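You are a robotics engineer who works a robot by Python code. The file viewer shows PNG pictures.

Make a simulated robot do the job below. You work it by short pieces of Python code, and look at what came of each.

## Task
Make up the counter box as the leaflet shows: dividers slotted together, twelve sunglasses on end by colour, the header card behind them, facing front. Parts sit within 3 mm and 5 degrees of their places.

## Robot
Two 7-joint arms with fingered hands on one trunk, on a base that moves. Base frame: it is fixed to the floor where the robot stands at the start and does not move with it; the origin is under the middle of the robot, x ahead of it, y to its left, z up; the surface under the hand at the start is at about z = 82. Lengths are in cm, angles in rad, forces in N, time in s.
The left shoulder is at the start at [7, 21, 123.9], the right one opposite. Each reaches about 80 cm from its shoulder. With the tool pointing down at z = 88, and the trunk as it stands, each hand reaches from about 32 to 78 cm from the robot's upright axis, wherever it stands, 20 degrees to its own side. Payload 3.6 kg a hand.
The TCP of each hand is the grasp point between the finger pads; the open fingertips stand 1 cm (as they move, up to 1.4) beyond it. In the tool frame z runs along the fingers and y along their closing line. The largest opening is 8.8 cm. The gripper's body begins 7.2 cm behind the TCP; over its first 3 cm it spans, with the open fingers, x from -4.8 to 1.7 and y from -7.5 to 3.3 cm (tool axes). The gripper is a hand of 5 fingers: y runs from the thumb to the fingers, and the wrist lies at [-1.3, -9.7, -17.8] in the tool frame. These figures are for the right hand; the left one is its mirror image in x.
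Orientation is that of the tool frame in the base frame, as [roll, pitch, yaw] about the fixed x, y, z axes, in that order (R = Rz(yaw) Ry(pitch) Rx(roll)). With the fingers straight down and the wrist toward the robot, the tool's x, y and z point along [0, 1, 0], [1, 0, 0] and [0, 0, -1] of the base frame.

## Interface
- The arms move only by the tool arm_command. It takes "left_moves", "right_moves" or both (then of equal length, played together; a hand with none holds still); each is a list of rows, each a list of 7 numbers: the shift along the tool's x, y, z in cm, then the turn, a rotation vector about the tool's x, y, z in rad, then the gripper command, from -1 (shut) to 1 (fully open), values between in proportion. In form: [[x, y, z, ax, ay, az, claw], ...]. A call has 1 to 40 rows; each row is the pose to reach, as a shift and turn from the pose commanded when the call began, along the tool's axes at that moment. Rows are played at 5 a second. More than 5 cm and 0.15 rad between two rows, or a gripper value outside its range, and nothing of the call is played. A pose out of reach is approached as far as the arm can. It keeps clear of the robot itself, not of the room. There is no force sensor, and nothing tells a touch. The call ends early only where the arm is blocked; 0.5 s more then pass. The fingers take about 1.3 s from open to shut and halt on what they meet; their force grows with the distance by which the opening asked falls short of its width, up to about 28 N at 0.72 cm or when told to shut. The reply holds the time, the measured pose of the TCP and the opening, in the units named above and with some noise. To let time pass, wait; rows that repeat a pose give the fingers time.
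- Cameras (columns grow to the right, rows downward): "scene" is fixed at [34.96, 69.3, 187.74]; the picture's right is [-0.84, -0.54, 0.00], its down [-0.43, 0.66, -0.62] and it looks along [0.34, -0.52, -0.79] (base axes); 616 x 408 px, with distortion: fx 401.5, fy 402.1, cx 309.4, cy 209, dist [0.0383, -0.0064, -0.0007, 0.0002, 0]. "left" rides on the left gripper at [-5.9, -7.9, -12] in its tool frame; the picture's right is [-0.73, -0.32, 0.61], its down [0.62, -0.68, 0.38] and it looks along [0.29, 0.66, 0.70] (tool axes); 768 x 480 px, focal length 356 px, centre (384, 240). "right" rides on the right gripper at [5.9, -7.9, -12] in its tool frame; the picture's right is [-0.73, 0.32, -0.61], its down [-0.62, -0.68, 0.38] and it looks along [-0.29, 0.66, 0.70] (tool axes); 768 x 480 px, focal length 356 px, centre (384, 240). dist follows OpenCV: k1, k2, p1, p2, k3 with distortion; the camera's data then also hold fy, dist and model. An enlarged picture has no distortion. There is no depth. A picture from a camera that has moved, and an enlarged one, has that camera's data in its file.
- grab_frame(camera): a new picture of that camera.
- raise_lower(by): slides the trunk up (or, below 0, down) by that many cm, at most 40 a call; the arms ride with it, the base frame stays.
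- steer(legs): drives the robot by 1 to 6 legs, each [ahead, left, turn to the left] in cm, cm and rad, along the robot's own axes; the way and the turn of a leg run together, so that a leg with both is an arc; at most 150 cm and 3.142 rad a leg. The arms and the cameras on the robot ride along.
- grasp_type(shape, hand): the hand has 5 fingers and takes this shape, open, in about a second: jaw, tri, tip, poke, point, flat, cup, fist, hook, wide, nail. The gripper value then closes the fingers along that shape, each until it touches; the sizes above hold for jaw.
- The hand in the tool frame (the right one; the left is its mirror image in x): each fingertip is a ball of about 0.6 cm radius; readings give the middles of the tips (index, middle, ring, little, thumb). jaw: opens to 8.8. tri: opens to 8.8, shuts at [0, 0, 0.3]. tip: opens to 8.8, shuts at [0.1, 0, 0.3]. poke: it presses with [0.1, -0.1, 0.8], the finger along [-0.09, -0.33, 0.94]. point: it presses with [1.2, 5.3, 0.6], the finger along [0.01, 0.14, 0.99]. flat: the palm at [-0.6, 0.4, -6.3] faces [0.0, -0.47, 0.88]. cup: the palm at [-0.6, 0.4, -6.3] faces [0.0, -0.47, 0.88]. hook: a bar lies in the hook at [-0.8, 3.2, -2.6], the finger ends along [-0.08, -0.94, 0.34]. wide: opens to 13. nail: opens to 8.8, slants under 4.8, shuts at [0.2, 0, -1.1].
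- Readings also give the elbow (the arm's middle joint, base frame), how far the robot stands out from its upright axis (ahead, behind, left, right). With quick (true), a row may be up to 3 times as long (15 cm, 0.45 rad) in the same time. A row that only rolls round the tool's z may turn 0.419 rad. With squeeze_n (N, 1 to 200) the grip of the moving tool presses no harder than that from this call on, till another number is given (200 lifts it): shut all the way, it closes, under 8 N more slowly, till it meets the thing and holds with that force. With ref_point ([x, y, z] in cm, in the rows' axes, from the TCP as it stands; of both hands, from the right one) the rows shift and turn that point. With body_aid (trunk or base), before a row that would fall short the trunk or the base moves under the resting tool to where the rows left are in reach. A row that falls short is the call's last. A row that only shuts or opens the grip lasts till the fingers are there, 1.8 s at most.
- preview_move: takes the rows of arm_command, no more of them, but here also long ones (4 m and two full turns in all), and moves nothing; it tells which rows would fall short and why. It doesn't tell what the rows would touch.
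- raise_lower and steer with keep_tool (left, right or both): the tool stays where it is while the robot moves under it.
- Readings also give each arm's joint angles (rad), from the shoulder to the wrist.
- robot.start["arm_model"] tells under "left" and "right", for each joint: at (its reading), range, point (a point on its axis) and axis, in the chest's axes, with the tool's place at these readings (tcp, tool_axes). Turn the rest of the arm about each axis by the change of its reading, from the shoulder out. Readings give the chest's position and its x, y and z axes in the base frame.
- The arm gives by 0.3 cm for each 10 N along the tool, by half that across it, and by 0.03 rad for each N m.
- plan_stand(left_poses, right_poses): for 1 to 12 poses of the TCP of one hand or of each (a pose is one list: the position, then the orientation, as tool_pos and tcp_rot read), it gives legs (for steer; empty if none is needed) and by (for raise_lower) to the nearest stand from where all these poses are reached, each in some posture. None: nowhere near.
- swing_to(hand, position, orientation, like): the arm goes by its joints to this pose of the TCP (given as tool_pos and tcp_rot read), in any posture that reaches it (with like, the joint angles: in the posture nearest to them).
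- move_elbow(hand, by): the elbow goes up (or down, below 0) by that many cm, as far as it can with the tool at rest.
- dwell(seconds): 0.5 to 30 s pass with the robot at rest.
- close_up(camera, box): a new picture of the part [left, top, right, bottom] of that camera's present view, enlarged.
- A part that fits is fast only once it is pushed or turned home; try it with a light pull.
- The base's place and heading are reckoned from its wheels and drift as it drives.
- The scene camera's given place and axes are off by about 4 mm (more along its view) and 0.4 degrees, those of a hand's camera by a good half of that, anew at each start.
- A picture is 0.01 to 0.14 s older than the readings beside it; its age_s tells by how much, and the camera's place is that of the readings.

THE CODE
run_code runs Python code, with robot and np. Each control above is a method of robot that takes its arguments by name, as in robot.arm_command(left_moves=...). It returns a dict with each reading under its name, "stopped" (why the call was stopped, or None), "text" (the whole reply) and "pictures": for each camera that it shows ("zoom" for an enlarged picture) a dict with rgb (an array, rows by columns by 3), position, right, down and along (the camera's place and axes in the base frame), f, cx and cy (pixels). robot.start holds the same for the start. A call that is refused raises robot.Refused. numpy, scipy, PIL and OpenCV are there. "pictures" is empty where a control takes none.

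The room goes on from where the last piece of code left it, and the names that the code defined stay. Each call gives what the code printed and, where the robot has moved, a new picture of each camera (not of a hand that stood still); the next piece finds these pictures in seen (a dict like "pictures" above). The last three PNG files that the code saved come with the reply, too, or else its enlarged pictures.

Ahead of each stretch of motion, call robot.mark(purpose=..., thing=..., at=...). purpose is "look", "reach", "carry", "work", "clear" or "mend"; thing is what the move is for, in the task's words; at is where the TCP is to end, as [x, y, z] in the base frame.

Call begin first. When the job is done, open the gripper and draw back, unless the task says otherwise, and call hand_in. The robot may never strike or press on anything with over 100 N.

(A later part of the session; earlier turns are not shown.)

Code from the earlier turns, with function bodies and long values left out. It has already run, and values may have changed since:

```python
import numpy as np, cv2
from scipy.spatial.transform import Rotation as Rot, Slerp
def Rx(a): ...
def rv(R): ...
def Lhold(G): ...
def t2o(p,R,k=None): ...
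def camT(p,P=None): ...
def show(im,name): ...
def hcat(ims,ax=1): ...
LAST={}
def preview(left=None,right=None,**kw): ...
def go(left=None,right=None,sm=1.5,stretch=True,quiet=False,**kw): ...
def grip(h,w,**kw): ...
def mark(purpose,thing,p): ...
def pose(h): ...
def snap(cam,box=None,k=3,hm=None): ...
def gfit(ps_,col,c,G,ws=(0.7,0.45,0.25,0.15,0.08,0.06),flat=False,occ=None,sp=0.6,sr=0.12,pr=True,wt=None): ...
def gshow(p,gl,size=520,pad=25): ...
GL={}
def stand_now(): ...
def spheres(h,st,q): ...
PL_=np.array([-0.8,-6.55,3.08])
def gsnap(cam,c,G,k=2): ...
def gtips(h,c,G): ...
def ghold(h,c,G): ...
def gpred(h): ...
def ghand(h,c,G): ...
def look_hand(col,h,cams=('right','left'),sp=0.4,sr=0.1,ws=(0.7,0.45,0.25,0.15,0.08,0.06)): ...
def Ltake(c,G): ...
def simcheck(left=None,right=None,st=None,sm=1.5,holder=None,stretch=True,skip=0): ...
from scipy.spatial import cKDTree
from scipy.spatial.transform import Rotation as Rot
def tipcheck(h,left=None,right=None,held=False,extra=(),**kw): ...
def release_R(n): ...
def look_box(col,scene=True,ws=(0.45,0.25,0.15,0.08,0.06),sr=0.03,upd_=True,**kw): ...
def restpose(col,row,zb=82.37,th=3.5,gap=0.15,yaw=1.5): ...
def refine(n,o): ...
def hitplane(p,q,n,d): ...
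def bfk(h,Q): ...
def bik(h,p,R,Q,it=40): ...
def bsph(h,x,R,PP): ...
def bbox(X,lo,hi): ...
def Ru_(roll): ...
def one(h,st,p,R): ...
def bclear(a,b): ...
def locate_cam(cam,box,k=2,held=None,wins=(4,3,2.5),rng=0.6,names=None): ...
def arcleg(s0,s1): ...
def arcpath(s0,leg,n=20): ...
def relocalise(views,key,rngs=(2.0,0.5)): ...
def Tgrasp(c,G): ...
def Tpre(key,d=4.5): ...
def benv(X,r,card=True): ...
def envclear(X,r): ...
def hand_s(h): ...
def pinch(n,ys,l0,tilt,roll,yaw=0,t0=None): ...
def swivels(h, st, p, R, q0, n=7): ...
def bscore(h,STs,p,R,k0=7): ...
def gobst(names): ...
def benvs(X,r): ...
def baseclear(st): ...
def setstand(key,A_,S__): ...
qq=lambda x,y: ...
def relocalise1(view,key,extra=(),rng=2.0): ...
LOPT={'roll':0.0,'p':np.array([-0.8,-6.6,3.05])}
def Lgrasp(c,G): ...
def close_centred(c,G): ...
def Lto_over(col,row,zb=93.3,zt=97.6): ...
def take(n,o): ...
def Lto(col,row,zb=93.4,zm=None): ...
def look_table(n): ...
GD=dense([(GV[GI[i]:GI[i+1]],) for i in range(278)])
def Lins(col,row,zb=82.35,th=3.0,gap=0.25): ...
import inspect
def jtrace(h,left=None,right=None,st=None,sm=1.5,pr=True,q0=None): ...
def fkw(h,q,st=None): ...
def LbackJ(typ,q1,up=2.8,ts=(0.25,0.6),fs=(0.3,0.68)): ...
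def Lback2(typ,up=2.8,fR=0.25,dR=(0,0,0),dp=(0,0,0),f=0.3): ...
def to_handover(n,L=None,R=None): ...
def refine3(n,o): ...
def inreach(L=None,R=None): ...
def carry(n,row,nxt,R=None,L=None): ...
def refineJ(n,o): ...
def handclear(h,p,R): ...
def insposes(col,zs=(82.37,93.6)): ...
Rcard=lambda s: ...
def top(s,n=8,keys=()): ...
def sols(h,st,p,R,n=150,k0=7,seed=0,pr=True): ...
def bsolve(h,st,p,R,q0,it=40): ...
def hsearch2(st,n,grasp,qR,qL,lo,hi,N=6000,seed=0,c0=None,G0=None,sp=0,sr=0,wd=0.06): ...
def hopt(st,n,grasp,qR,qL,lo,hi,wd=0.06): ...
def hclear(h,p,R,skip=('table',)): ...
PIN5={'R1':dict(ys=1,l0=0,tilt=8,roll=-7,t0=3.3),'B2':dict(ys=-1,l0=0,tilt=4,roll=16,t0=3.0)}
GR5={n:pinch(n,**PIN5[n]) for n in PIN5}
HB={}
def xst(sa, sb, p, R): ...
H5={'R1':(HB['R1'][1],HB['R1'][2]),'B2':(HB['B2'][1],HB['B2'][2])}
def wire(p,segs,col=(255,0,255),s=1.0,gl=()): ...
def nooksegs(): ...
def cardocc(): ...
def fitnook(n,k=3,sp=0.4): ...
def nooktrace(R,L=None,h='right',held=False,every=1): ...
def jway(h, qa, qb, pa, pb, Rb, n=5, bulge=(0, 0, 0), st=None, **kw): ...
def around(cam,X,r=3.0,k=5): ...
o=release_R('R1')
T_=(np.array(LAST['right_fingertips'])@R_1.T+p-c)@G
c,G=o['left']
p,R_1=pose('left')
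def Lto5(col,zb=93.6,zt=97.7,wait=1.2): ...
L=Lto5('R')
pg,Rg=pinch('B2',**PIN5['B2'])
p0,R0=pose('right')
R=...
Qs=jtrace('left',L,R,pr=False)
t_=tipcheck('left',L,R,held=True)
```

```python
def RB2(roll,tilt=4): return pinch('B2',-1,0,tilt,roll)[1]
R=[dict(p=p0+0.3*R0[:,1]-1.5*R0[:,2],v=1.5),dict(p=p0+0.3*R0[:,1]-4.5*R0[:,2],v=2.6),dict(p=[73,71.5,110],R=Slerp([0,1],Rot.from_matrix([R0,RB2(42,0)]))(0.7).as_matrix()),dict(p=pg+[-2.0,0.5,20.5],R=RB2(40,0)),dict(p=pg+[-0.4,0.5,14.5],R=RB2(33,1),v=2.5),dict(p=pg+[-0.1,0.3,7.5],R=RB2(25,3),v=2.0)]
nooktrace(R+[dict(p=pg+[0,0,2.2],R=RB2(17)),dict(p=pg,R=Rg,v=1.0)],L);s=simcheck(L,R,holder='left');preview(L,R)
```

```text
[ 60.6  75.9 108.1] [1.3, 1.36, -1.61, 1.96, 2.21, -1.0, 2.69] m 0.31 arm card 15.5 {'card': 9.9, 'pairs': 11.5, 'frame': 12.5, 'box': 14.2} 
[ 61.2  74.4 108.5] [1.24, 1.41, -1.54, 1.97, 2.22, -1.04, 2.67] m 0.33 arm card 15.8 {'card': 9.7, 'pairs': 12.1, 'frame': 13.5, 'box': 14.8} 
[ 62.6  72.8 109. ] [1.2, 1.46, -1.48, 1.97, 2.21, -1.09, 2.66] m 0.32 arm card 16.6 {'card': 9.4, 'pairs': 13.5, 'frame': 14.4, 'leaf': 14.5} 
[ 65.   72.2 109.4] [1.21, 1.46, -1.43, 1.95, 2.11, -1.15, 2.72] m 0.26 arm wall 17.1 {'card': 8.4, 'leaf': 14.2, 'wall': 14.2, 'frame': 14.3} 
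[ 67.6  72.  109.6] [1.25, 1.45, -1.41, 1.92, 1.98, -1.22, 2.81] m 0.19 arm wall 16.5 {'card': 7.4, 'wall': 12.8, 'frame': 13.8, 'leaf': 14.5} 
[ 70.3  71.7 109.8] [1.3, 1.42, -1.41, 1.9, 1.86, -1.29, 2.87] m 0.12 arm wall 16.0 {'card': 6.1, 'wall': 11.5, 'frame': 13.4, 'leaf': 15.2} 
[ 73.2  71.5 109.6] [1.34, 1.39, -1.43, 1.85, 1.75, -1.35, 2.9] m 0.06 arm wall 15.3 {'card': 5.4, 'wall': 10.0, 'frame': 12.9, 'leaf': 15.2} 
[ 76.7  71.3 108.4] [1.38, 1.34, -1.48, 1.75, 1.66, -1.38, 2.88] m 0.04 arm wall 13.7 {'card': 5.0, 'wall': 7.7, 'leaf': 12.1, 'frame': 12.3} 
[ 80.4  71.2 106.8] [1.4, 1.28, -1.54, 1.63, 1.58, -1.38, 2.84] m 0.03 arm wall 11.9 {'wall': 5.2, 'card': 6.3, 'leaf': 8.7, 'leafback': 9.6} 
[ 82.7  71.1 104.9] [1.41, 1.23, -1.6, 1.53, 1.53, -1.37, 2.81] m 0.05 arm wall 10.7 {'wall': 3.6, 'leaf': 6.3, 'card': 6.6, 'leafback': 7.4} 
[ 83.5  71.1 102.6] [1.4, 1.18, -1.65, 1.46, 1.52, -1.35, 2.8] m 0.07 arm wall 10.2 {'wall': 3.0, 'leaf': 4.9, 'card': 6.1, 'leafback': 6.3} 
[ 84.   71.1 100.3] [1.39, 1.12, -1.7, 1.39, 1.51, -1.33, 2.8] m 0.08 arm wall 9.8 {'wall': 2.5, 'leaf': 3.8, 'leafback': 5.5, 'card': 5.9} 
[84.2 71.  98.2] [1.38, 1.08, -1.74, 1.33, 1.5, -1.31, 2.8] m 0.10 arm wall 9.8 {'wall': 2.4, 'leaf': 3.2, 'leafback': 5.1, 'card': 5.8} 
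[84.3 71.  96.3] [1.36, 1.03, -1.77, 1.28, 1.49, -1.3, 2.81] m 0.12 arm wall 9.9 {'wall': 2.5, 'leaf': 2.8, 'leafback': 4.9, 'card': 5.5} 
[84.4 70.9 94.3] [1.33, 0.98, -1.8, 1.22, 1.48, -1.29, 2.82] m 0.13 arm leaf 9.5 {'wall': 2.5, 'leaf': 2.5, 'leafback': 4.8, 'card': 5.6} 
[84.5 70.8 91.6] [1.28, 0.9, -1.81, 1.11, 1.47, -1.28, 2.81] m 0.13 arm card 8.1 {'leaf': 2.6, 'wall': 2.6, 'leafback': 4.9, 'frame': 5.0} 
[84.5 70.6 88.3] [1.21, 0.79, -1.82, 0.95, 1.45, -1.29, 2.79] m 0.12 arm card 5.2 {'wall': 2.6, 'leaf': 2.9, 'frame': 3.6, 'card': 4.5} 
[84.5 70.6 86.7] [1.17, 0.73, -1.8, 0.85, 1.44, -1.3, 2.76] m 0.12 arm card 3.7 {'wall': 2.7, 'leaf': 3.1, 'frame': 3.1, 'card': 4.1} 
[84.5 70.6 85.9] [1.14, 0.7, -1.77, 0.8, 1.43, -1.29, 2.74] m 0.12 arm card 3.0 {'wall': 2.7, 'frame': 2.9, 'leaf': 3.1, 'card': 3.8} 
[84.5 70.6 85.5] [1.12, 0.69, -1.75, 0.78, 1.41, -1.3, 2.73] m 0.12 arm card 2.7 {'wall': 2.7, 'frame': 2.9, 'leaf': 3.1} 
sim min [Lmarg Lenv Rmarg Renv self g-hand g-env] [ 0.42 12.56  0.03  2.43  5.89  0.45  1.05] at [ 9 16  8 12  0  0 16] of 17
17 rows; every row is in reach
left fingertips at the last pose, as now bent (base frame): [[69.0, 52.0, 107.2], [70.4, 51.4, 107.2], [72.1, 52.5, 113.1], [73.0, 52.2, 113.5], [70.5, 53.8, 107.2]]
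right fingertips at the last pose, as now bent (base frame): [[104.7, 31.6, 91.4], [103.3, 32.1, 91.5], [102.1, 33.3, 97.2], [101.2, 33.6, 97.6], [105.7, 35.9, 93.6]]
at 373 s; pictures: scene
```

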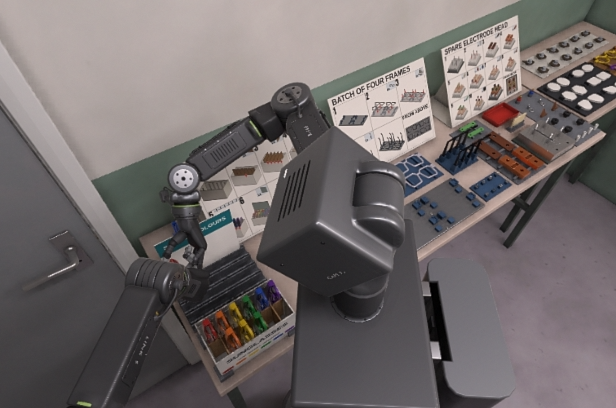

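```python
t_=tipcheck('left',L,R,held=True);inreach(L,R)
mark('carry','red sunglasses over the front red cell (right hand goes to the blue pair behind the card)',L[-1]['p']);go(L,R)
q=np.array(LAST['right_joint angles']);X_,r_=spheres('right',stand_now(),q);print({k:round(float(v),1) for k,v in benvs(X_[:7],r_[:7]).items() if v<12},stand_now())
p,g=fitnook('B2',2,0.3);im1=gshow(p,[g],480)
P=look_box('R');show(im1,'b.png')
```

```text
left tips/held vs standing pairs: min [10.37  0.88] at [51 51] of 52 start [13.1  11.64]
t 376.5
left [ 45.1   76.12 107.59] y [-0.008, -1.0, 0.004] z [0.026, -0.004, -1.0] w 0.0 q [1.447, 0.225, -1.644, 1.749, -1.14, 1.138, 2.007]
right [84.3  70.97 92.8 ] y [-0.006, -0.905, -0.425] z [0.049, 0.424, -0.904] w 3.67 q [1.318, 0.958, -1.815, 1.189, 1.482, -1.274, 2.817]
{'leaf': 9.0, 'leafback': 10.3, 'frame': 10.7, 'wall': 9.9, 'card': 9.5} (np.float64(18.317031069479885), np.float64(55.236770531360655), np.float64(53.206220575910976), np.float64(131.95))
gfit [('right', '130/260', 0.047)] moved [-0.53, 0.11, 0.39] [0.0, -0.0, -0.1] sd [0.01, 0.01, 0.09] [0.0, 0.0, 0.1]
B2 [84.02 69.71 82.61] f [-0.007, -1.0, -0.0]
box edges [11, 12] rms 0.68 corr [ 0.13  0.09 -0.01] [47.973, 67.62, 0.012]
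by the hand: centre [ -3.28   9.11 100.61] low part u -5.21..-0.86 v 7.86..10.25 zmin 93.61 rot [-0.4 -2.3  1.6]
gfit [('scene', '49/260', 0.053)] moved [-0.08, -0.13, -0.05] [-0.5, -0.6, -1.4] sd [0.1, 0.01, 0.14] [0.2, 0.9, 0.7]
centre [ -3.36   9.   100.55] low part u -5.28..-0.91 v 7.72..10.07 zmin 93.57 rot [-0.9 -3.   0.2]
at 377 s; pictures: scene, right, left, a.png, b.png
```

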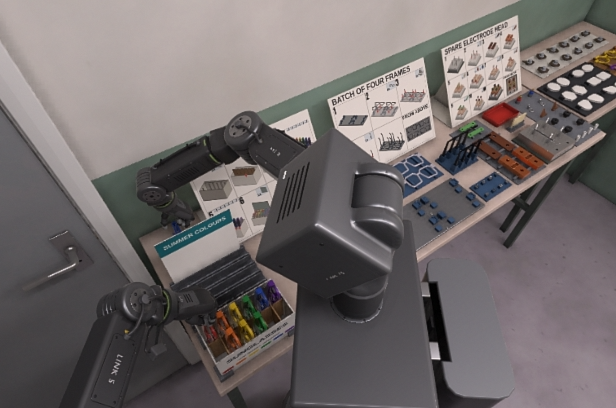

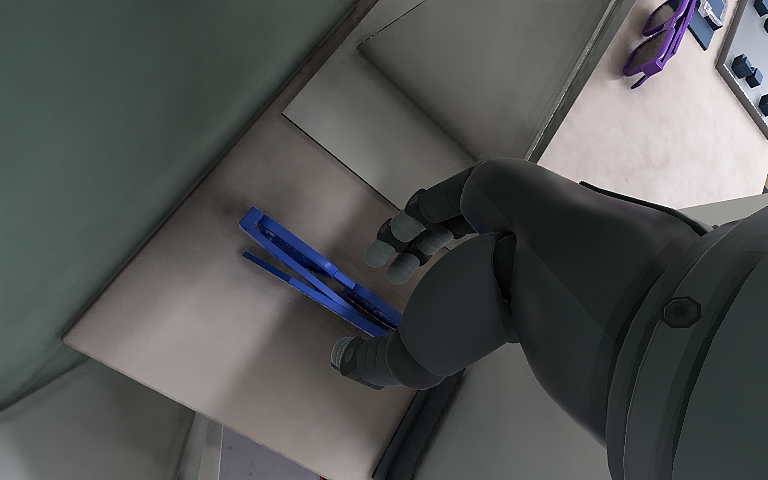

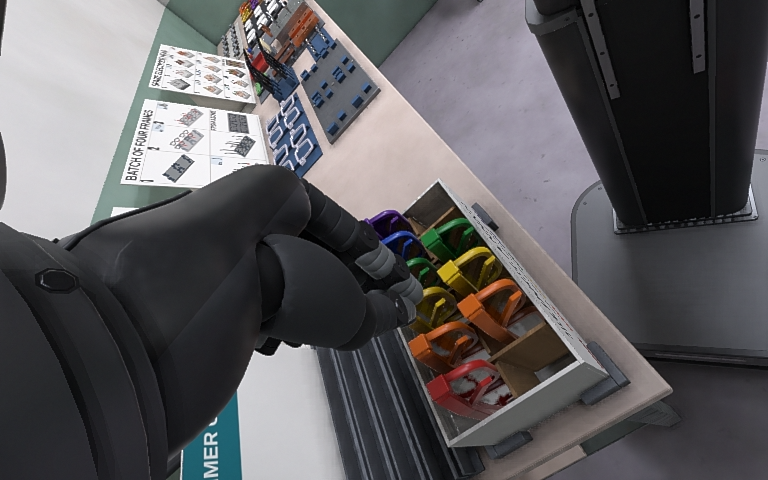

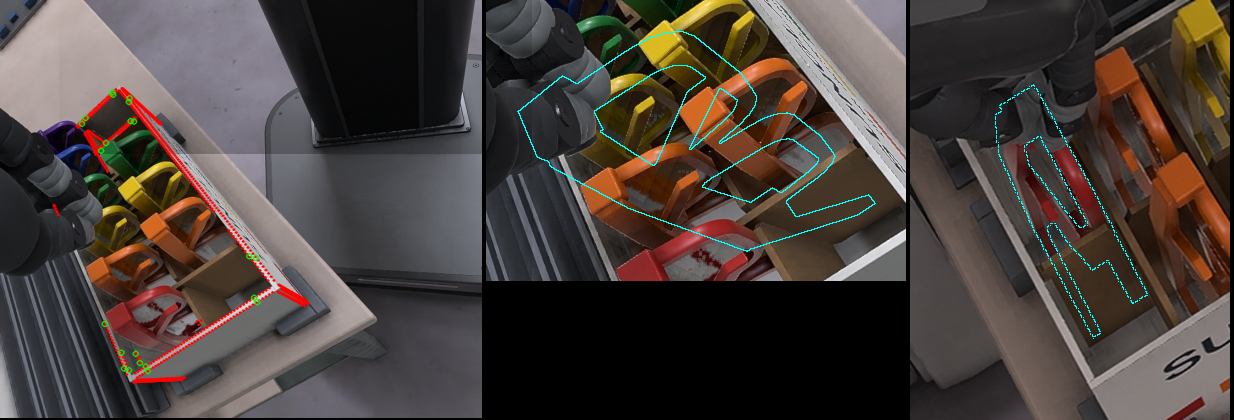

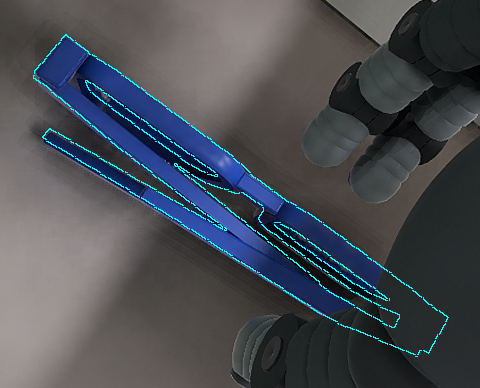

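```python
pr=snap('right',[220,380,440,480],4);ps=snap('scene',[60,200,300,408],3);pl=snap('left',[400,330,768,480],2)
show(pr['rgb'],'a.png');show(ps['rgb'],'b.png');show(pl['rgb'],'c.png')
```

```text
at 377 s; pictures: a.png, b.png, c.png
```

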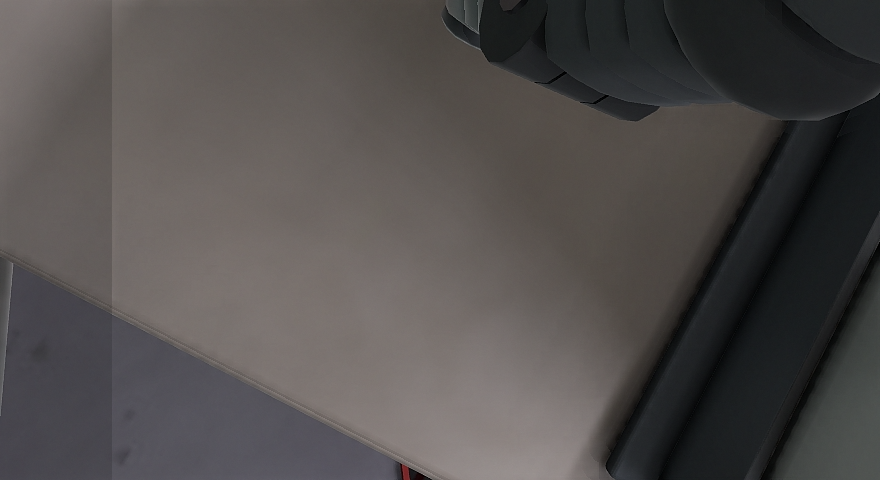

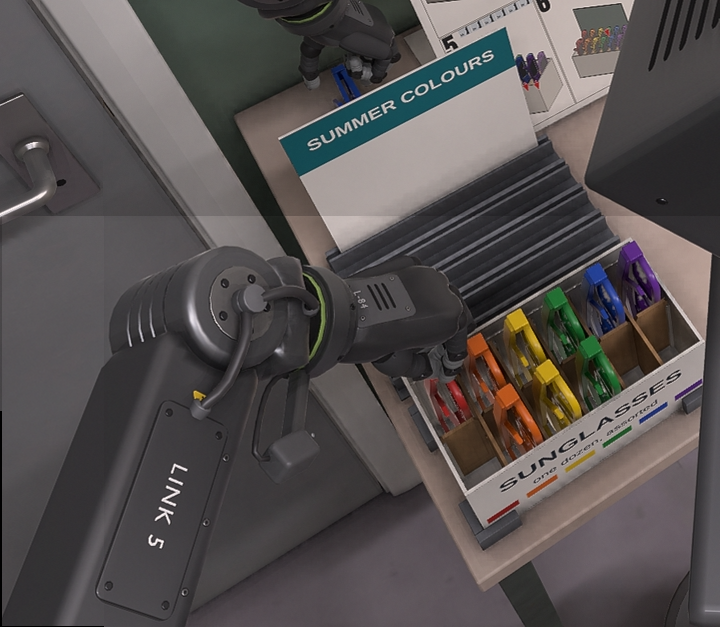

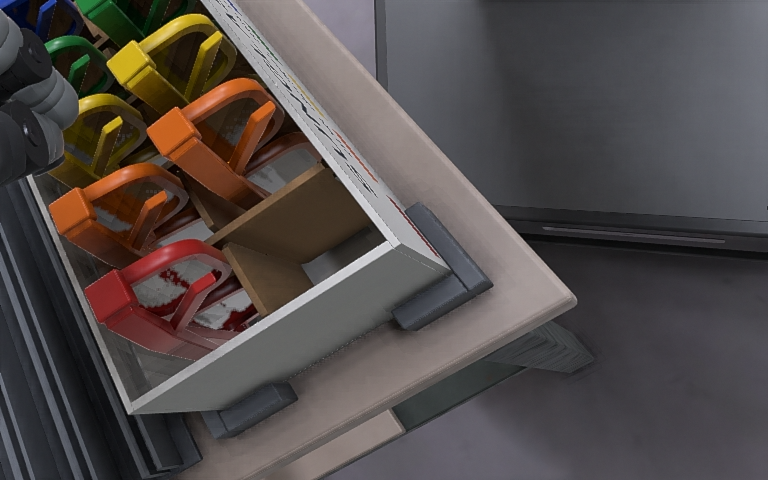

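```python
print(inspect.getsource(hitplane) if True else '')
for z in(0.5,2,4): print(hitplane(pr,np.array([410,474.]),[0,0,1],z))
print(camT(pr)[0])
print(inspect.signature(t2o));print({k:v for k,v in LAST.items() if k not in('pictures','text')})
print(robot.start['text'][:3000] if 'text' in robot.start else robot.start.keys())
```

```text
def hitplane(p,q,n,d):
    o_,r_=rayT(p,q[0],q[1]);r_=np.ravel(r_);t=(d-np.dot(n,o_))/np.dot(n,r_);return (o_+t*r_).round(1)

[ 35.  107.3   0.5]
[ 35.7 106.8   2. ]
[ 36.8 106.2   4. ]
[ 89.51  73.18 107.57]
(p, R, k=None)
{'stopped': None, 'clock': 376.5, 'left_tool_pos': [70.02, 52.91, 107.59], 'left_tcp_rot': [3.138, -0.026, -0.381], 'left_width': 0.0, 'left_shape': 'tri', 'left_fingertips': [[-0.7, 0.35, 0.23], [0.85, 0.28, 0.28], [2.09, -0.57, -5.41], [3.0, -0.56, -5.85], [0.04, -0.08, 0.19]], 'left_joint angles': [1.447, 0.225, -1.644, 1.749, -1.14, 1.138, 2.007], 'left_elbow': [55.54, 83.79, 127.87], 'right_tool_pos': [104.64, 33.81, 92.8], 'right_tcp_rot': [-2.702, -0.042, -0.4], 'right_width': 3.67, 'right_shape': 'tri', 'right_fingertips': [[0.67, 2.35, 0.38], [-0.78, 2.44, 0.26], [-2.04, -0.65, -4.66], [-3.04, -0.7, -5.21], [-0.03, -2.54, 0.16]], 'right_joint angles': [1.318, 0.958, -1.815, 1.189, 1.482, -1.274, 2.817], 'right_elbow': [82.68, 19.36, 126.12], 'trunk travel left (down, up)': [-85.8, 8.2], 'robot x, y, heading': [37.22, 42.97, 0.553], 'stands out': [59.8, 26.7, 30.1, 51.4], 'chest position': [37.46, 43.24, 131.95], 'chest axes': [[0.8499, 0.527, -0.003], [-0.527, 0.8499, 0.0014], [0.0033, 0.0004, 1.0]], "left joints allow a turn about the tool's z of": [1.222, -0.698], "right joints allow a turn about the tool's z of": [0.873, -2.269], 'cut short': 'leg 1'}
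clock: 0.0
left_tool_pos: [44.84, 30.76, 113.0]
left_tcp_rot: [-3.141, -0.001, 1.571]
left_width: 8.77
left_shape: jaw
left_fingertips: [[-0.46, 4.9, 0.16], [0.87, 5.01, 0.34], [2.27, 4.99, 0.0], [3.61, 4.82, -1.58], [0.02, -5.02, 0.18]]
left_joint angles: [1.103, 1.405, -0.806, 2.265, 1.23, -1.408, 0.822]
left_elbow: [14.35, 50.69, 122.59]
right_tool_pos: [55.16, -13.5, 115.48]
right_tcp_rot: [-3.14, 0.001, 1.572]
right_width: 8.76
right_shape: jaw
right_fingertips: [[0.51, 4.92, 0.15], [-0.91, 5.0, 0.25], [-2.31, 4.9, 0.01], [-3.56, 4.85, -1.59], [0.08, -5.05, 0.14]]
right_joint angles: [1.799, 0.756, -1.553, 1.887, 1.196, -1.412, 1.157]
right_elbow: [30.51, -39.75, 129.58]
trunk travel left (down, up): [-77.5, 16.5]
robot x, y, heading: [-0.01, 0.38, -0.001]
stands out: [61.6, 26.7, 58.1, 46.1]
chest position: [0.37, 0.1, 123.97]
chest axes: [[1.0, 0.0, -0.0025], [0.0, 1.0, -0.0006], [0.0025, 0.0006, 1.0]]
at 377 s; pictures: none, as the robot has not moved
```

```python
LOPT.update(roll=0,p=np.array([-0.8,-6.55,3.08]));S5=np.array(stand_now())
GL['B2']=(np.array([84.2,69.65,82.22]),GL['B2'][1]);GR5['B2']=pinch('B2',**PIN5['B2'])
qLn=np.array(LAST['left_joint angles']);qRn=np.array(LAST['right_joint angles'])
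for hi_v in(68,72):
    HB['B2',hi_v]=hopt(S5,'B2',GR5['B2'],qRn,qLn,[52,58,105],[64,hi_v,114],wd=0.04)
```

```text
s 0.17 c [ 60.7  61.6 110.1] f [-0.38 -0.86 -0.35] l [ 0.81 -0.12 -0.57] 
  qR [0.07, 2.14, -0.52, 2.2, 2.52, -1.03, 2.69] qL [1.54, -0.09, -1.58, 1.82, -1.62, 0.73, 1.67] m 0.31 0.31 env 14.8 self 4.3
s 0.25 c [ 57.7  72.  105. ] f [-0.32 -0.76 -0.56] l [ 0.71  0.2  -0.68] 
  qR [1.53, 1.47, -1.9, 2.0, 2.29, -1.08, 2.67] qL [1.64, -0.07, -1.71, 1.83, -1.7, 0.94, 1.83] m 0.33 0.33 env 8.7 self 4.3
at 377 s; pictures: none, as the robot has not moved
```

```python
H5['B2']=(HB['B2',72][1],HB['B2',72][2]);p,R_1=Lgrasp(*H5['B2']);L=[dict(p=p-4.5*R_1[:,2],R=R_1,w=3.0)];print(L[0]['p'].round(1))
pg,Rg=GR5['B2'];R=[dict(p=pg+[0,0.1,2.5],R=RB2(18),w=3.4,v=1.5),dict(p=pg,R=Rg,v=1.0)]
nooktrace(R,L,every=2);s=simcheck(L,R);inreach(L,R)
mark('reach','blue sunglasses behind the header card',pg);go(L,R)
q=np.array(LAST['right_joint angles']);X_,r_=spheres('right',stand_now(),q);print({k:round(float(v),1) for k,v in benvs(X_[:7],r_[:7]).items() if v<12},stand_now())
p,g=fitnook('B2',2,0.3);print(gtips('right',*g).round(2).tolist());show(gshow(p,[g],520),'a.png')
```

```text
[ 52.   68.5 114.4]
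[84.3 71.  92.4] [1.3, 0.94, -1.82, 1.17, 1.48, -1.28, 2.82] m 0.14 arm card 8.9 {'leaf': 2.6, 'wall': 2.6, 'leafback': 4.9, 'card': 5.2} 
[84.2 70.9 90.2] [1.26, 0.87, -1.82, 1.08, 1.46, -1.29, 2.82] m 0.13 arm card 6.9 {'leaf': 2.7, 'wall': 2.8, 'frame': 4.5, 'card': 4.6} 
[84.2 70.8 88. ] [1.21, 0.8, -1.81, 0.97, 1.44, -1.3, 2.81] m 0.12 arm card 4.8 {'wall': 3.0, 'leaf': 3.0, 'frame': 3.5, 'card': 4.1} 
[84.2 70.7 86.5] [1.16, 0.75, -1.78, 0.88, 1.42, -1.3, 2.78] m 0.11 arm card 3.4 {'wall': 3.0, 'frame': 3.1, 'leaf': 3.1, 'card': 3.7} 
[84.2 70.6 85.5] [1.12, 0.71, -1.75, 0.83, 1.4, -1.3, 2.76] m 0.11 arm card 2.5 {'frame': 2.9, 'wall': 3.0, 'leaf': 3.2, 'card': 3.3} 
sim min [Lmarg Lenv Rmarg Renv self g-hand g-env] [ 0.37 12.85  0.11  2.54  6.92] at [8 0 8 8 8] of 9
t 379.0
left [ 52.1   68.39 114.27] y [-0.328, -0.763, -0.557] z [0.707, 0.193, -0.681] w 2.98 q [1.691, -0.03, -1.639, 1.974, -1.696, 1.005, 1.941]
right [84.24 70.69 85.47] y [-0.007, -0.962, -0.274] z [0.076, 0.273, -0.959] w 3.46 q [1.173, 0.707, -1.866, 0.824, 1.485, -1.262, 2.763]
{'leaf': 8.3, 'leafback': 9.9, 'frame': 7.4, 'wall': 10.8, 'card': 2.8} (np.float64(18.333640283987677), np.float64(55.22179942607634), np.float64(53.206220575910976), np.float64(131.98))
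gfit [('right', '154/260', 0.027)] moved [-0.0, 0.24, 0.54] [0.0, -0.0, 0.0] sd [0.04, 0.02, 0.07] [0.0, 0.0, 0.1]
B2 [84.2  69.89 82.76] f [-0.005, -1.0, -0.0]
[[1.32, 0.72, 1.72], [1.28, -0.64, 1.8], [-3.14, 0.08, 3.22]]
at 379 s; pictures: scene, right, left, a.png
```

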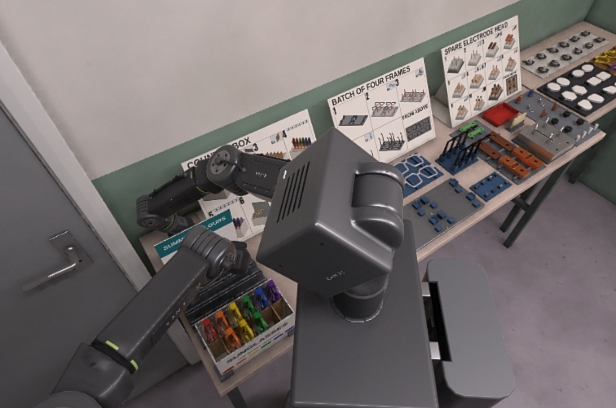

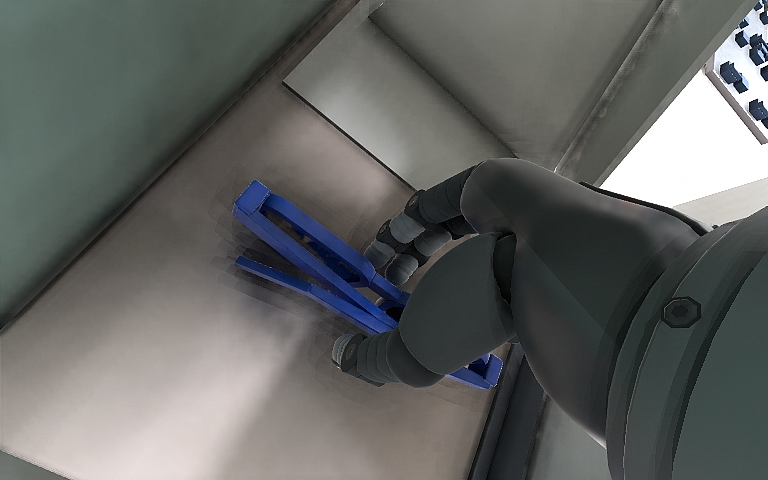

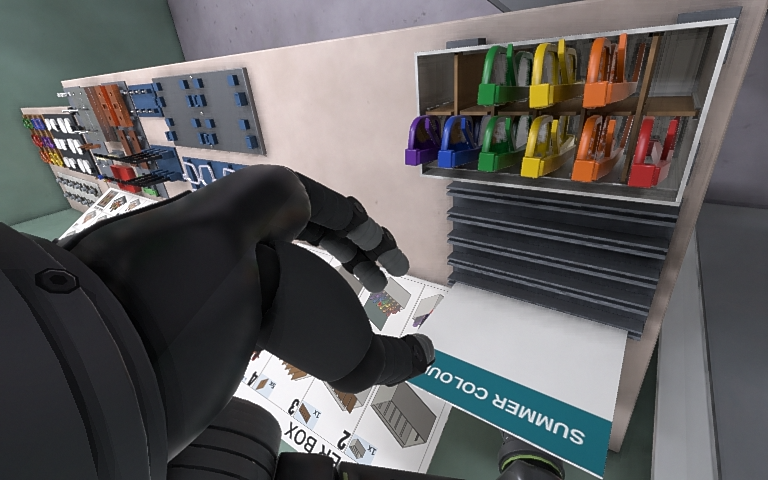

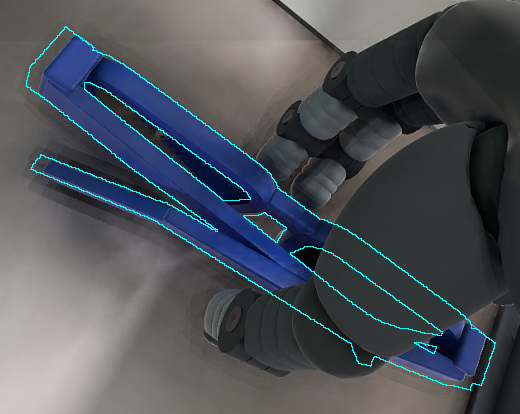

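```python
grip('right',0,squeeze_n=8);print(LAST['right_fingertips'])
c,G=GL['B2'];p=gsnap('right',c,G,2);p['hm']='shut';c1,G1,_=gfit([p],'B',c,G,sp=0.15,sr=0.1,ws=(0.45,0.25,0.15,0.08,0.06));ghold('right',c1,G1);print(gtips('right',c1,G1).round(2).tolist());show(gshow(p,[(c1,G1)],600),'a.png')
```

```text
t 380.7
left [ 52.08  68.4  114.27] y [-0.329, -0.761, -0.56] z [0.706, 0.196, -0.681] w 2.98 q [1.693, -0.03, -1.641, 1.974, -1.698, 1.005, 1.943]
right [84.25 70.68 85.49] y [-0.007, -0.962, -0.274] z [0.076, 0.273, -0.959] w 1.76 q [1.173, 0.709, -1.866, 0.824, 1.485, -1.262, 2.763]
[[0.79, 1.36, 0.35], [-0.67, 1.42, 0.29], [-2.13, -0.59, -5.1], [-3.01, -0.73, -5.55], [-0.03, -1.69, 0.2]]
gfit [('right', '162/260', 0.028)] moved [-0.17, 0.32, 0.2] [5.7, -1.6, 2.1] sd [0.01, 0.01, 0.04] [0.3, 0.5, 0.2]
[[0.55, 0.97, 2.54], [0.54, -0.49, 2.52], [-2.47, 0.28, 3.19]]
at 381 s; pictures: scene, right, a.png
```

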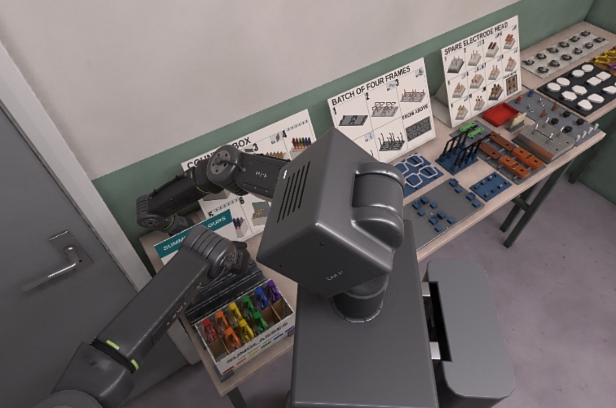

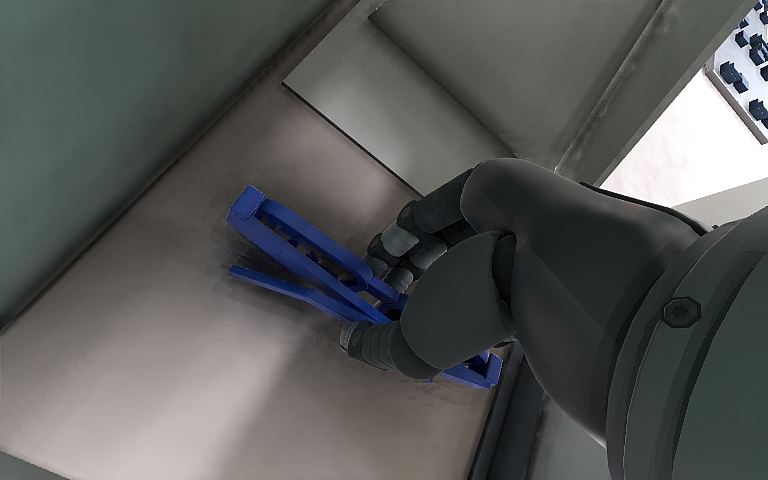

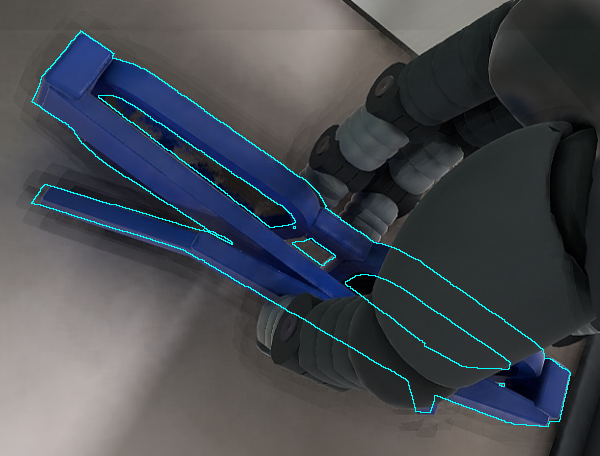

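```python
p0,R0=pose('right');tH=ghand('right',*H5['B2']);print(tH['p'].round(1))
R=[dict(p=p0+[0,0.05,2.5],R=RB2(18),v=1.3),dict(p=p0+[0,0.3,7.5],R=RB2(25,3),v=2.4),dict(p=p0+[0,0.5,14.5],R=RB2(33,1),v=3.0),dict(p=p0+[-0.3,0.6,21],R=RB2(42,0)),dict(p=[79,71.5,108.6],R=Slerp([0,1],Rot.from_matrix([RB2(46,0),tH['R']]))(0.25).as_matrix()),dict(p=[70,71,109],R=Slerp([0,1],Rot.from_matrix([RB2(46,0),tH['R']]))(0.7).as_matrix()),dict(p=tH['p']+[2.5,0,-0.3],R=tH['R']),dict(**tH,v=1.5)]
nooktrace(R,held=True);s=simcheck(None,R,holder='right');preview(None,R)
```

```text
[ 60.   70.7 106.8]
[84.2 70.7 85.9] [1.16, 0.72, -1.82, 0.85, 1.45, -1.28, 2.77] m 0.13 arm card 3.0 {'frame': 2.9, 'wall': 3.0, 'leaf': 3.2, 'card': 3.5} held rack 3.0
[84.2 70.7 87. ] [1.18, 0.76, -1.8, 0.91, 1.43, -1.3, 2.79] m 0.12 arm card 3.9 {'wall': 3.0, 'leaf': 3.1, 'frame': 3.2, 'card': 4.0} held rack 3.3
[84.2 70.8 88.6] [1.2, 0.82, -1.78, 1.0, 1.43, -1.31, 2.81] m 0.11 arm card 5.3 {'leaf': 2.9, 'wall': 2.9, 'frame': 3.7, 'card': 4.2} held wall 4.0
[84.2 70.9 90.8] [1.24, 0.89, -1.77, 1.1, 1.43, -1.3, 2.82] m 0.11 arm card 7.2 {'leaf': 2.7, 'wall': 2.8, 'frame': 4.6, 'card': 4.8} held wall 3.9
[84.2 71.  93.1] [1.29, 0.96, -1.76, 1.2, 1.45, -1.3, 2.83] m 0.11 arm leaf 9.2 {'leaf': 2.6, 'wall': 2.7, 'leafback': 4.9, 'card': 5.3} held wall 3.9
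[84.2 71.1 95.9] [1.34, 1.03, -1.76, 1.28, 1.48, -1.31, 2.82] m 0.11 arm wall 9.9 {'wall': 2.5, 'leaf': 2.8, 'leafback': 4.9, 'card': 5.4} held card 3.9
[84.2 71.1 98.8] [1.39, 1.09, -1.74, 1.35, 1.51, -1.32, 2.8] m 0.10 arm wall 9.7 {'wall': 2.4, 'leaf': 3.3, 'leafback': 5.2, 'card': 5.9} held card 3.7
[ 84.1  71.2 102.2] [1.45, 1.16, -1.72, 1.43, 1.55, -1.32, 2.78] m 0.09 arm wall 9.6 {'wall': 2.3, 'leaf': 4.3, 'leafback': 5.9, 'card': 6.6} held card 3.4
[ 83.5  71.3 105.7] [1.5, 1.24, -1.68, 1.5, 1.6, -1.33, 2.76] m 0.08 arm wall 9.8 {'wall': 2.6, 'leaf': 5.8, 'leafback': 7.1, 'card': 7.7} held card 3.7
[ 81.2  71.4 107.6] [1.51, 1.29, -1.65, 1.56, 1.71, -1.34, 2.75] m 0.07 arm wall 10.3 {'wall': 3.5, 'card': 7.3, 'leaf': 8.0, 'leafback': 9.0} held card 3.5
[ 78.2  71.4 108.5] [1.5, 1.32, -1.63, 1.61, 1.83, -1.36, 2.74] m 0.05 arm wall 10.9 {'wall': 4.8, 'card': 5.7, 'leaf': 10.5, 'leafback': 11.2} held card 4.5
[ 74.9  71.3 108.8] [1.48, 1.35, -1.62, 1.66, 1.94, -1.38, 2.73] m 0.04 arm wall 11.6 {'card': 4.7, 'wall': 6.4, 'leaf': 12.1, 'frame': 13.0} held card 3.6
[ 71.6  71.1 108.9] [1.44, 1.37, -1.6, 1.7, 2.05, -1.38, 2.73] m 0.03 arm wall 12.4 {'card': 5.1, 'wall': 8.3, 'leaf': 11.5, 'frame': 13.2} held card 2.0
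[ 68.1  70.9 108.3] [1.38, 1.38, -1.59, 1.76, 2.15, -1.36, 2.71] m 0.06 arm wall 13.6 {'card': 6.5, 'wall': 10.6, 'leaf': 11.1, 'leafback': 12.8} held card 1.6
[ 64.4  70.8 107.1] [1.3, 1.39, -1.59, 1.81, 2.23, -1.31, 2.69] m 0.11 arm wall 15.1 {'card': 7.2, 'leaf': 11.5, 'leafback': 12.6, 'wall': 13.3} held card 2.9
[ 61.8  70.7 106.6] [1.25, 1.39, -1.58, 1.87, 2.26, -1.27, 2.69] m 0.15 arm card 14.6 {'card': 8.1, 'pairs': 11.8, 'leaf': 12.6, 'leafback': 13.5} held card 5.5
[ 60.5  70.7 106.7] [1.23, 1.4, -1.56, 1.92, 2.25, -1.24, 2.72] m 0.17 arm card 14.7 {'card': 8.4, 'pairs': 11.1, 'leaf': 13.7, 'box': 13.7} held card 6.9
[ 60.   70.7 106.8] [1.21, 1.41, -1.54, 1.94, 2.24, -1.23, 2.74] m 0.18 arm card 14.7 {'card': 8.4, 'pairs': 10.8, 'box': 13.6, 'leaf': 14.1} held card 7.4
sim min [Lmarg Lenv Rmarg Renv self g-hand g-env] [ 0.37 16.93  0.03  2.32  6.86  3.31  0.  ] at [ 0  0 12  7  0 17  0] of 18
18 rows; every row is in reach
right fingertips at the last pose, as now bent (base frame): [[81.7, 42.1, 105.3], [80.6, 42.1, 106.3], [82.0, 38.4, 110.7], [81.6, 38.2, 111.5], [83.2, 43.3, 107.7]]
at 381 s; pictures: scene
```

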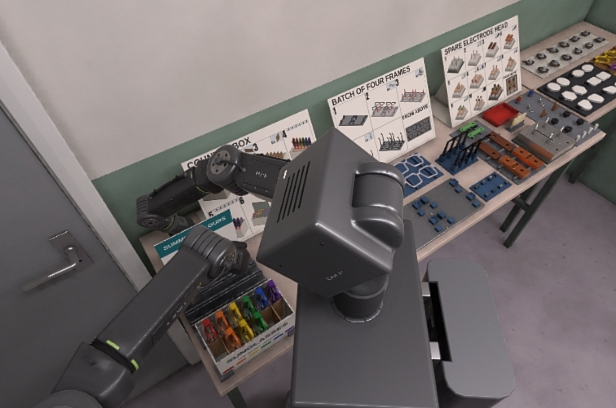

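```python
SL=Slerp([0,1],Rot.from_matrix([RB2(52,0),tH['R']]))
R=R[:4]+[dict(p=[79,72,109],R=SL(0.15).as_matrix()),dict(p=[69.5,72,110.3],R=SL(0.55).as_matrix()),dict(p=tH['p']+[3.2,0.4,0.5],R=SL(0.95).as_matrix()),dict(**tH,v=1.6)]
nooktrace(R,held=True,every=1);s=simcheck(None,R,holder='right');inreach(None,R);assert s[:,5].min()>2.5 and s[:,3].min()>2
mark('carry','blue sunglasses to the hand-over',tH['p']);go(None,R)
o,P_=look_hand('B','right');print('L-R',(o['left'][0]-o['right'][0]).round(2),'off plan',(o['right'][0]-H5['B2'][0]).round(2),np.degrees(rv(o['right'][1]@H5['B2'][1].T)).round(1))
```

```text
[84.2 70.7 85.9] [1.16, 0.72, -1.82, 0.85, 1.45, -1.28, 2.77] m 0.13 arm card 3.0 {'frame': 2.9, 'wall': 3.0, 'leaf': 3.2, 'card': 3.5} held rack 3.0
[84.2 70.7 87.1] [1.18, 0.76, -1.8, 0.91, 1.43, -1.3, 2.79] m 0.12 arm card 3.9 {'wall': 3.0, 'leaf': 3.1, 'frame': 3.2, 'card': 4.0} held rack 3.3
[84.2 70.8 88.7] [1.21, 0.82, -1.78, 1.0, 1.43, -1.3, 2.81] m 0.11 arm card 5.4 {'leaf': 2.9, 'wall': 2.9, 'frame': 3.8, 'card': 4.2} held wall 4.0
[84.2 70.9 91. ] [1.25, 0.89, -1.77, 1.11, 1.44, -1.3, 2.82] m 0.11 arm card 7.4 {'leaf': 2.7, 'wall': 2.8, 'frame': 4.7, 'card': 4.9} held wall 3.9
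[84.2 71.  93.4] [1.3, 0.97, -1.76, 1.21, 1.45, -1.3, 2.83] m 0.11 arm leaf 9.3 {'leaf': 2.6, 'wall': 2.7, 'leafback': 4.9, 'card': 5.4} held wall 3.9
[84.2 71.1 96.3] [1.35, 1.04, -1.75, 1.29, 1.48, -1.31, 2.82] m 0.11 arm wall 9.9 {'wall': 2.5, 'leaf': 2.9, 'leafback': 5.0, 'card': 5.5} held card 3.9
[84.2 71.2 99.3] [1.4, 1.1, -1.74, 1.36, 1.51, -1.32, 2.8] m 0.10 arm wall 9.7 {'wall': 2.4, 'leaf': 3.5, 'leafback': 5.3, 'card': 5.9} held card 3.7
[ 84.1  71.2 102.9] [1.46, 1.18, -1.71, 1.44, 1.55, -1.32, 2.78] m 0.09 arm wall 9.7 {'wall': 2.3, 'leaf': 4.5, 'leafback': 6.1, 'card': 6.8} held card 3.4
[ 83.1  71.4 106.3] [1.5, 1.26, -1.67, 1.53, 1.61, -1.31, 2.77] m 0.10 arm wall 10.1 {'wall': 2.9, 'leaf': 6.3, 'leafback': 7.5, 'card': 7.7} held card 3.6
[ 80.4  71.8 108.2] [1.5, 1.33, -1.63, 1.64, 1.7, -1.28, 2.78] m 0.14 arm wall 11.4 {'wall': 4.6, 'card': 6.8, 'leaf': 9.0, 'leafback': 9.9} held card 3.7
[ 76.8  72.  109.3] [1.48, 1.38, -1.6, 1.73, 1.8, -1.27, 2.79] m 0.14 arm wall 12.7 {'card': 5.4, 'wall': 6.7, 'leaf': 12.0, 'leafback': 12.7} held card 4.7
[ 72.8  72.  109.9] [1.46, 1.4, -1.58, 1.79, 1.91, -1.3, 2.81] m 0.11 arm wall 14.0 {'card': 5.5, 'wall': 9.0, 'frame': 13.2, 'leaf': 14.0} held card 4.2
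[ 69.2  71.9 109.8] [1.42, 1.4, -1.57, 1.84, 2.02, -1.31, 2.82] m 0.10 arm wall 14.9 {'card': 6.9, 'wall': 11.0, 'frame': 13.0, 'leaf': 13.9} held card 2.7
[ 66.3  71.6 108.8] [1.37, 1.4, -1.57, 1.85, 2.13, -1.3, 2.77] m 0.11 arm wall 15.3 {'card': 7.8, 'wall': 12.5, 'leaf': 12.9, 'frame': 13.2} held card 2.8
[ 63.8  71.2 107.6] [1.3, 1.39, -1.57, 1.85, 2.21, -1.29, 2.73] m 0.13 arm wall 15.8 {'card': 8.0, 'leaf': 12.5, 'frame': 13.6, 'leafback': 13.6} held card 3.7
[ 61.9  71.  107. ] [1.26, 1.4, -1.56, 1.88, 2.24, -1.27, 2.72] m 0.15 arm card 15.2 {'card': 8.5, 'pairs': 12.2, 'leaf': 13.1, 'leafback': 14.0} held card 5.4
[ 60.6  70.8 106.8] [1.23, 1.4, -1.55, 1.92, 2.24, -1.24, 2.73] m 0.17 arm card 14.8 {'card': 8.7, 'pairs': 11.2, 'leaf': 13.8, 'box': 13.9} held card 6.8
[ 60.   70.7 106.8] [1.21, 1.41, -1.54, 1.94, 2.24, -1.23, 2.74] m 0.18 arm card 14.7 {'card': 8.4, 'pairs': 10.8, 'box': 13.6, 'leaf': 14.1} held card 7.4
sim min [Lmarg Lenv Rmarg Renv self g-hand g-env] [ 0.37 16.93  0.09  2.32  6.87  3.31  0.  ] at [ 0  0  7  7  0 17  0] of 18
t 385.0
left [ 52.08  68.41 114.26] y [-0.329, -0.761, -0.56] z [0.706, 0.196, -0.681] w 2.98 q [1.684, -0.03, -1.651, 1.974, -1.71, 0.998, 1.944]
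right [ 60.16  70.76 106.86] y [-0.461, -0.651, -0.603] z [-0.523, 0.748, -0.408] w 1.7 q [1.269, 1.407, -1.614, 1.93, 2.253, -1.223, 2.717]
gfit [('right', '205/260', 0.027)] moved [0.12, 0.02, 0.08] [-0.3, -0.4, -1.2] sd [0.03, 0.01, 0.03] [0.2, 0.4, 0.2]
gfit [('left', '144/260', 0.032)] moved [-0.54, 0.23, 0.15] [-0.3, 3.5, 0.1] sd [0.05, 0.02, 0.05] [0.2, 0.1, 0.3]
L-R [-0.64  0.21  0.27] off plan [0.28 0.07 0.18] [-0.3 -0.2 -1. ]
at 385 s; pictures: scene, right, a.png
```

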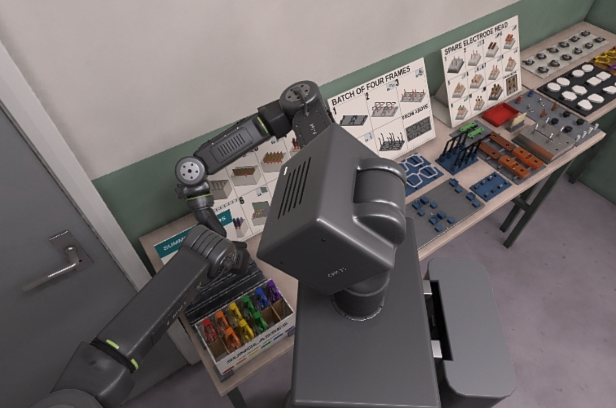

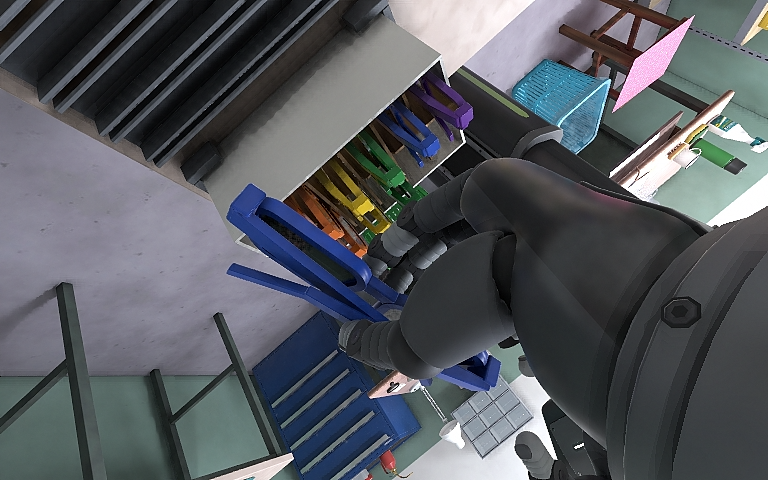

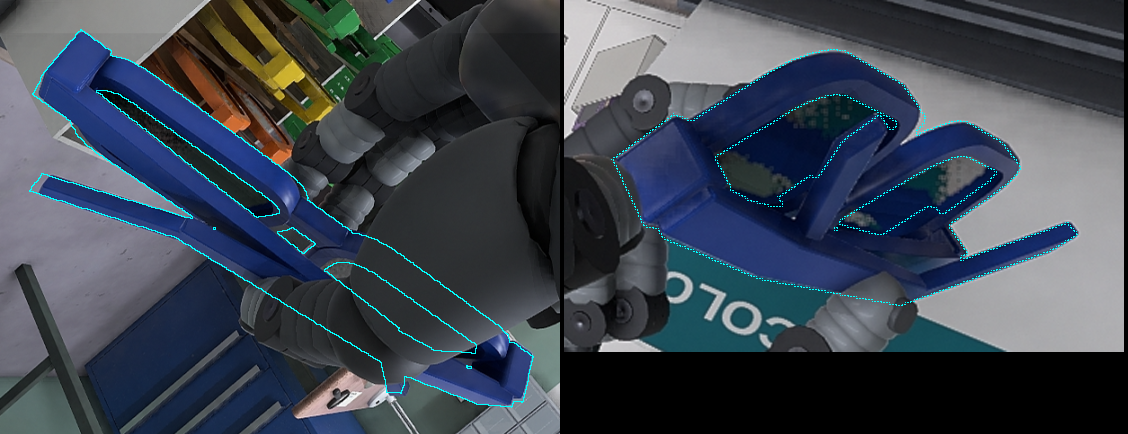

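```python
im=refine('B2',o);L=Ltake(*o['left']);inreach(L);take('B2',o);print(gtips('left',*gpred('left')).round(2).tolist(),LAST['left_fingertips'])
c,G=gpred('left');ims=[around(cam,c+G@PL_,3.0,k) for cam,k in(('right',5),('left',3))]
show(hcat([cv2.resize(p['rgb'],None,fx=520/max(p['rgb'].shape[:2]),fy=520/max(p['rgb'].shape[:2]),interpolation=cv2.INTER_CUBIC) for p in ims]),'a.png')
```

```text
gfit [('left', '167/260', 0.03)] moved [-0.01, -0.0, 0.02] [0.2, 0.1, -0.3] sd [0.05, 0.02, 0.05] [0.2, 0.1, 0.3]
top end: left [ 55.17  69.83 111.98] right [ 55.44  69.59 111.54]
gfit [('left', '157/260', 0.032)] moved [0.23, 0.2, -0.1] [-0.2, -1.0, 0.9] sd [0.04, 0.02, 0.05] [0.3, 0.1, 0.4]
off [0.01 0.08 0.22]
w 1.28
[[0.18, -6.42, 2.38], [0.2, -6.43, 3.87], [-2.09, -6.57, 3.08]] [[-0.66, 1.08, 0.37], [0.83, 1.07, 0.35], [2.17, -0.5, -4.91], [2.94, -0.76, -5.39], [0.01, -1.2, 0.18]]
at 388 s; pictures: scene, left, a.png
```

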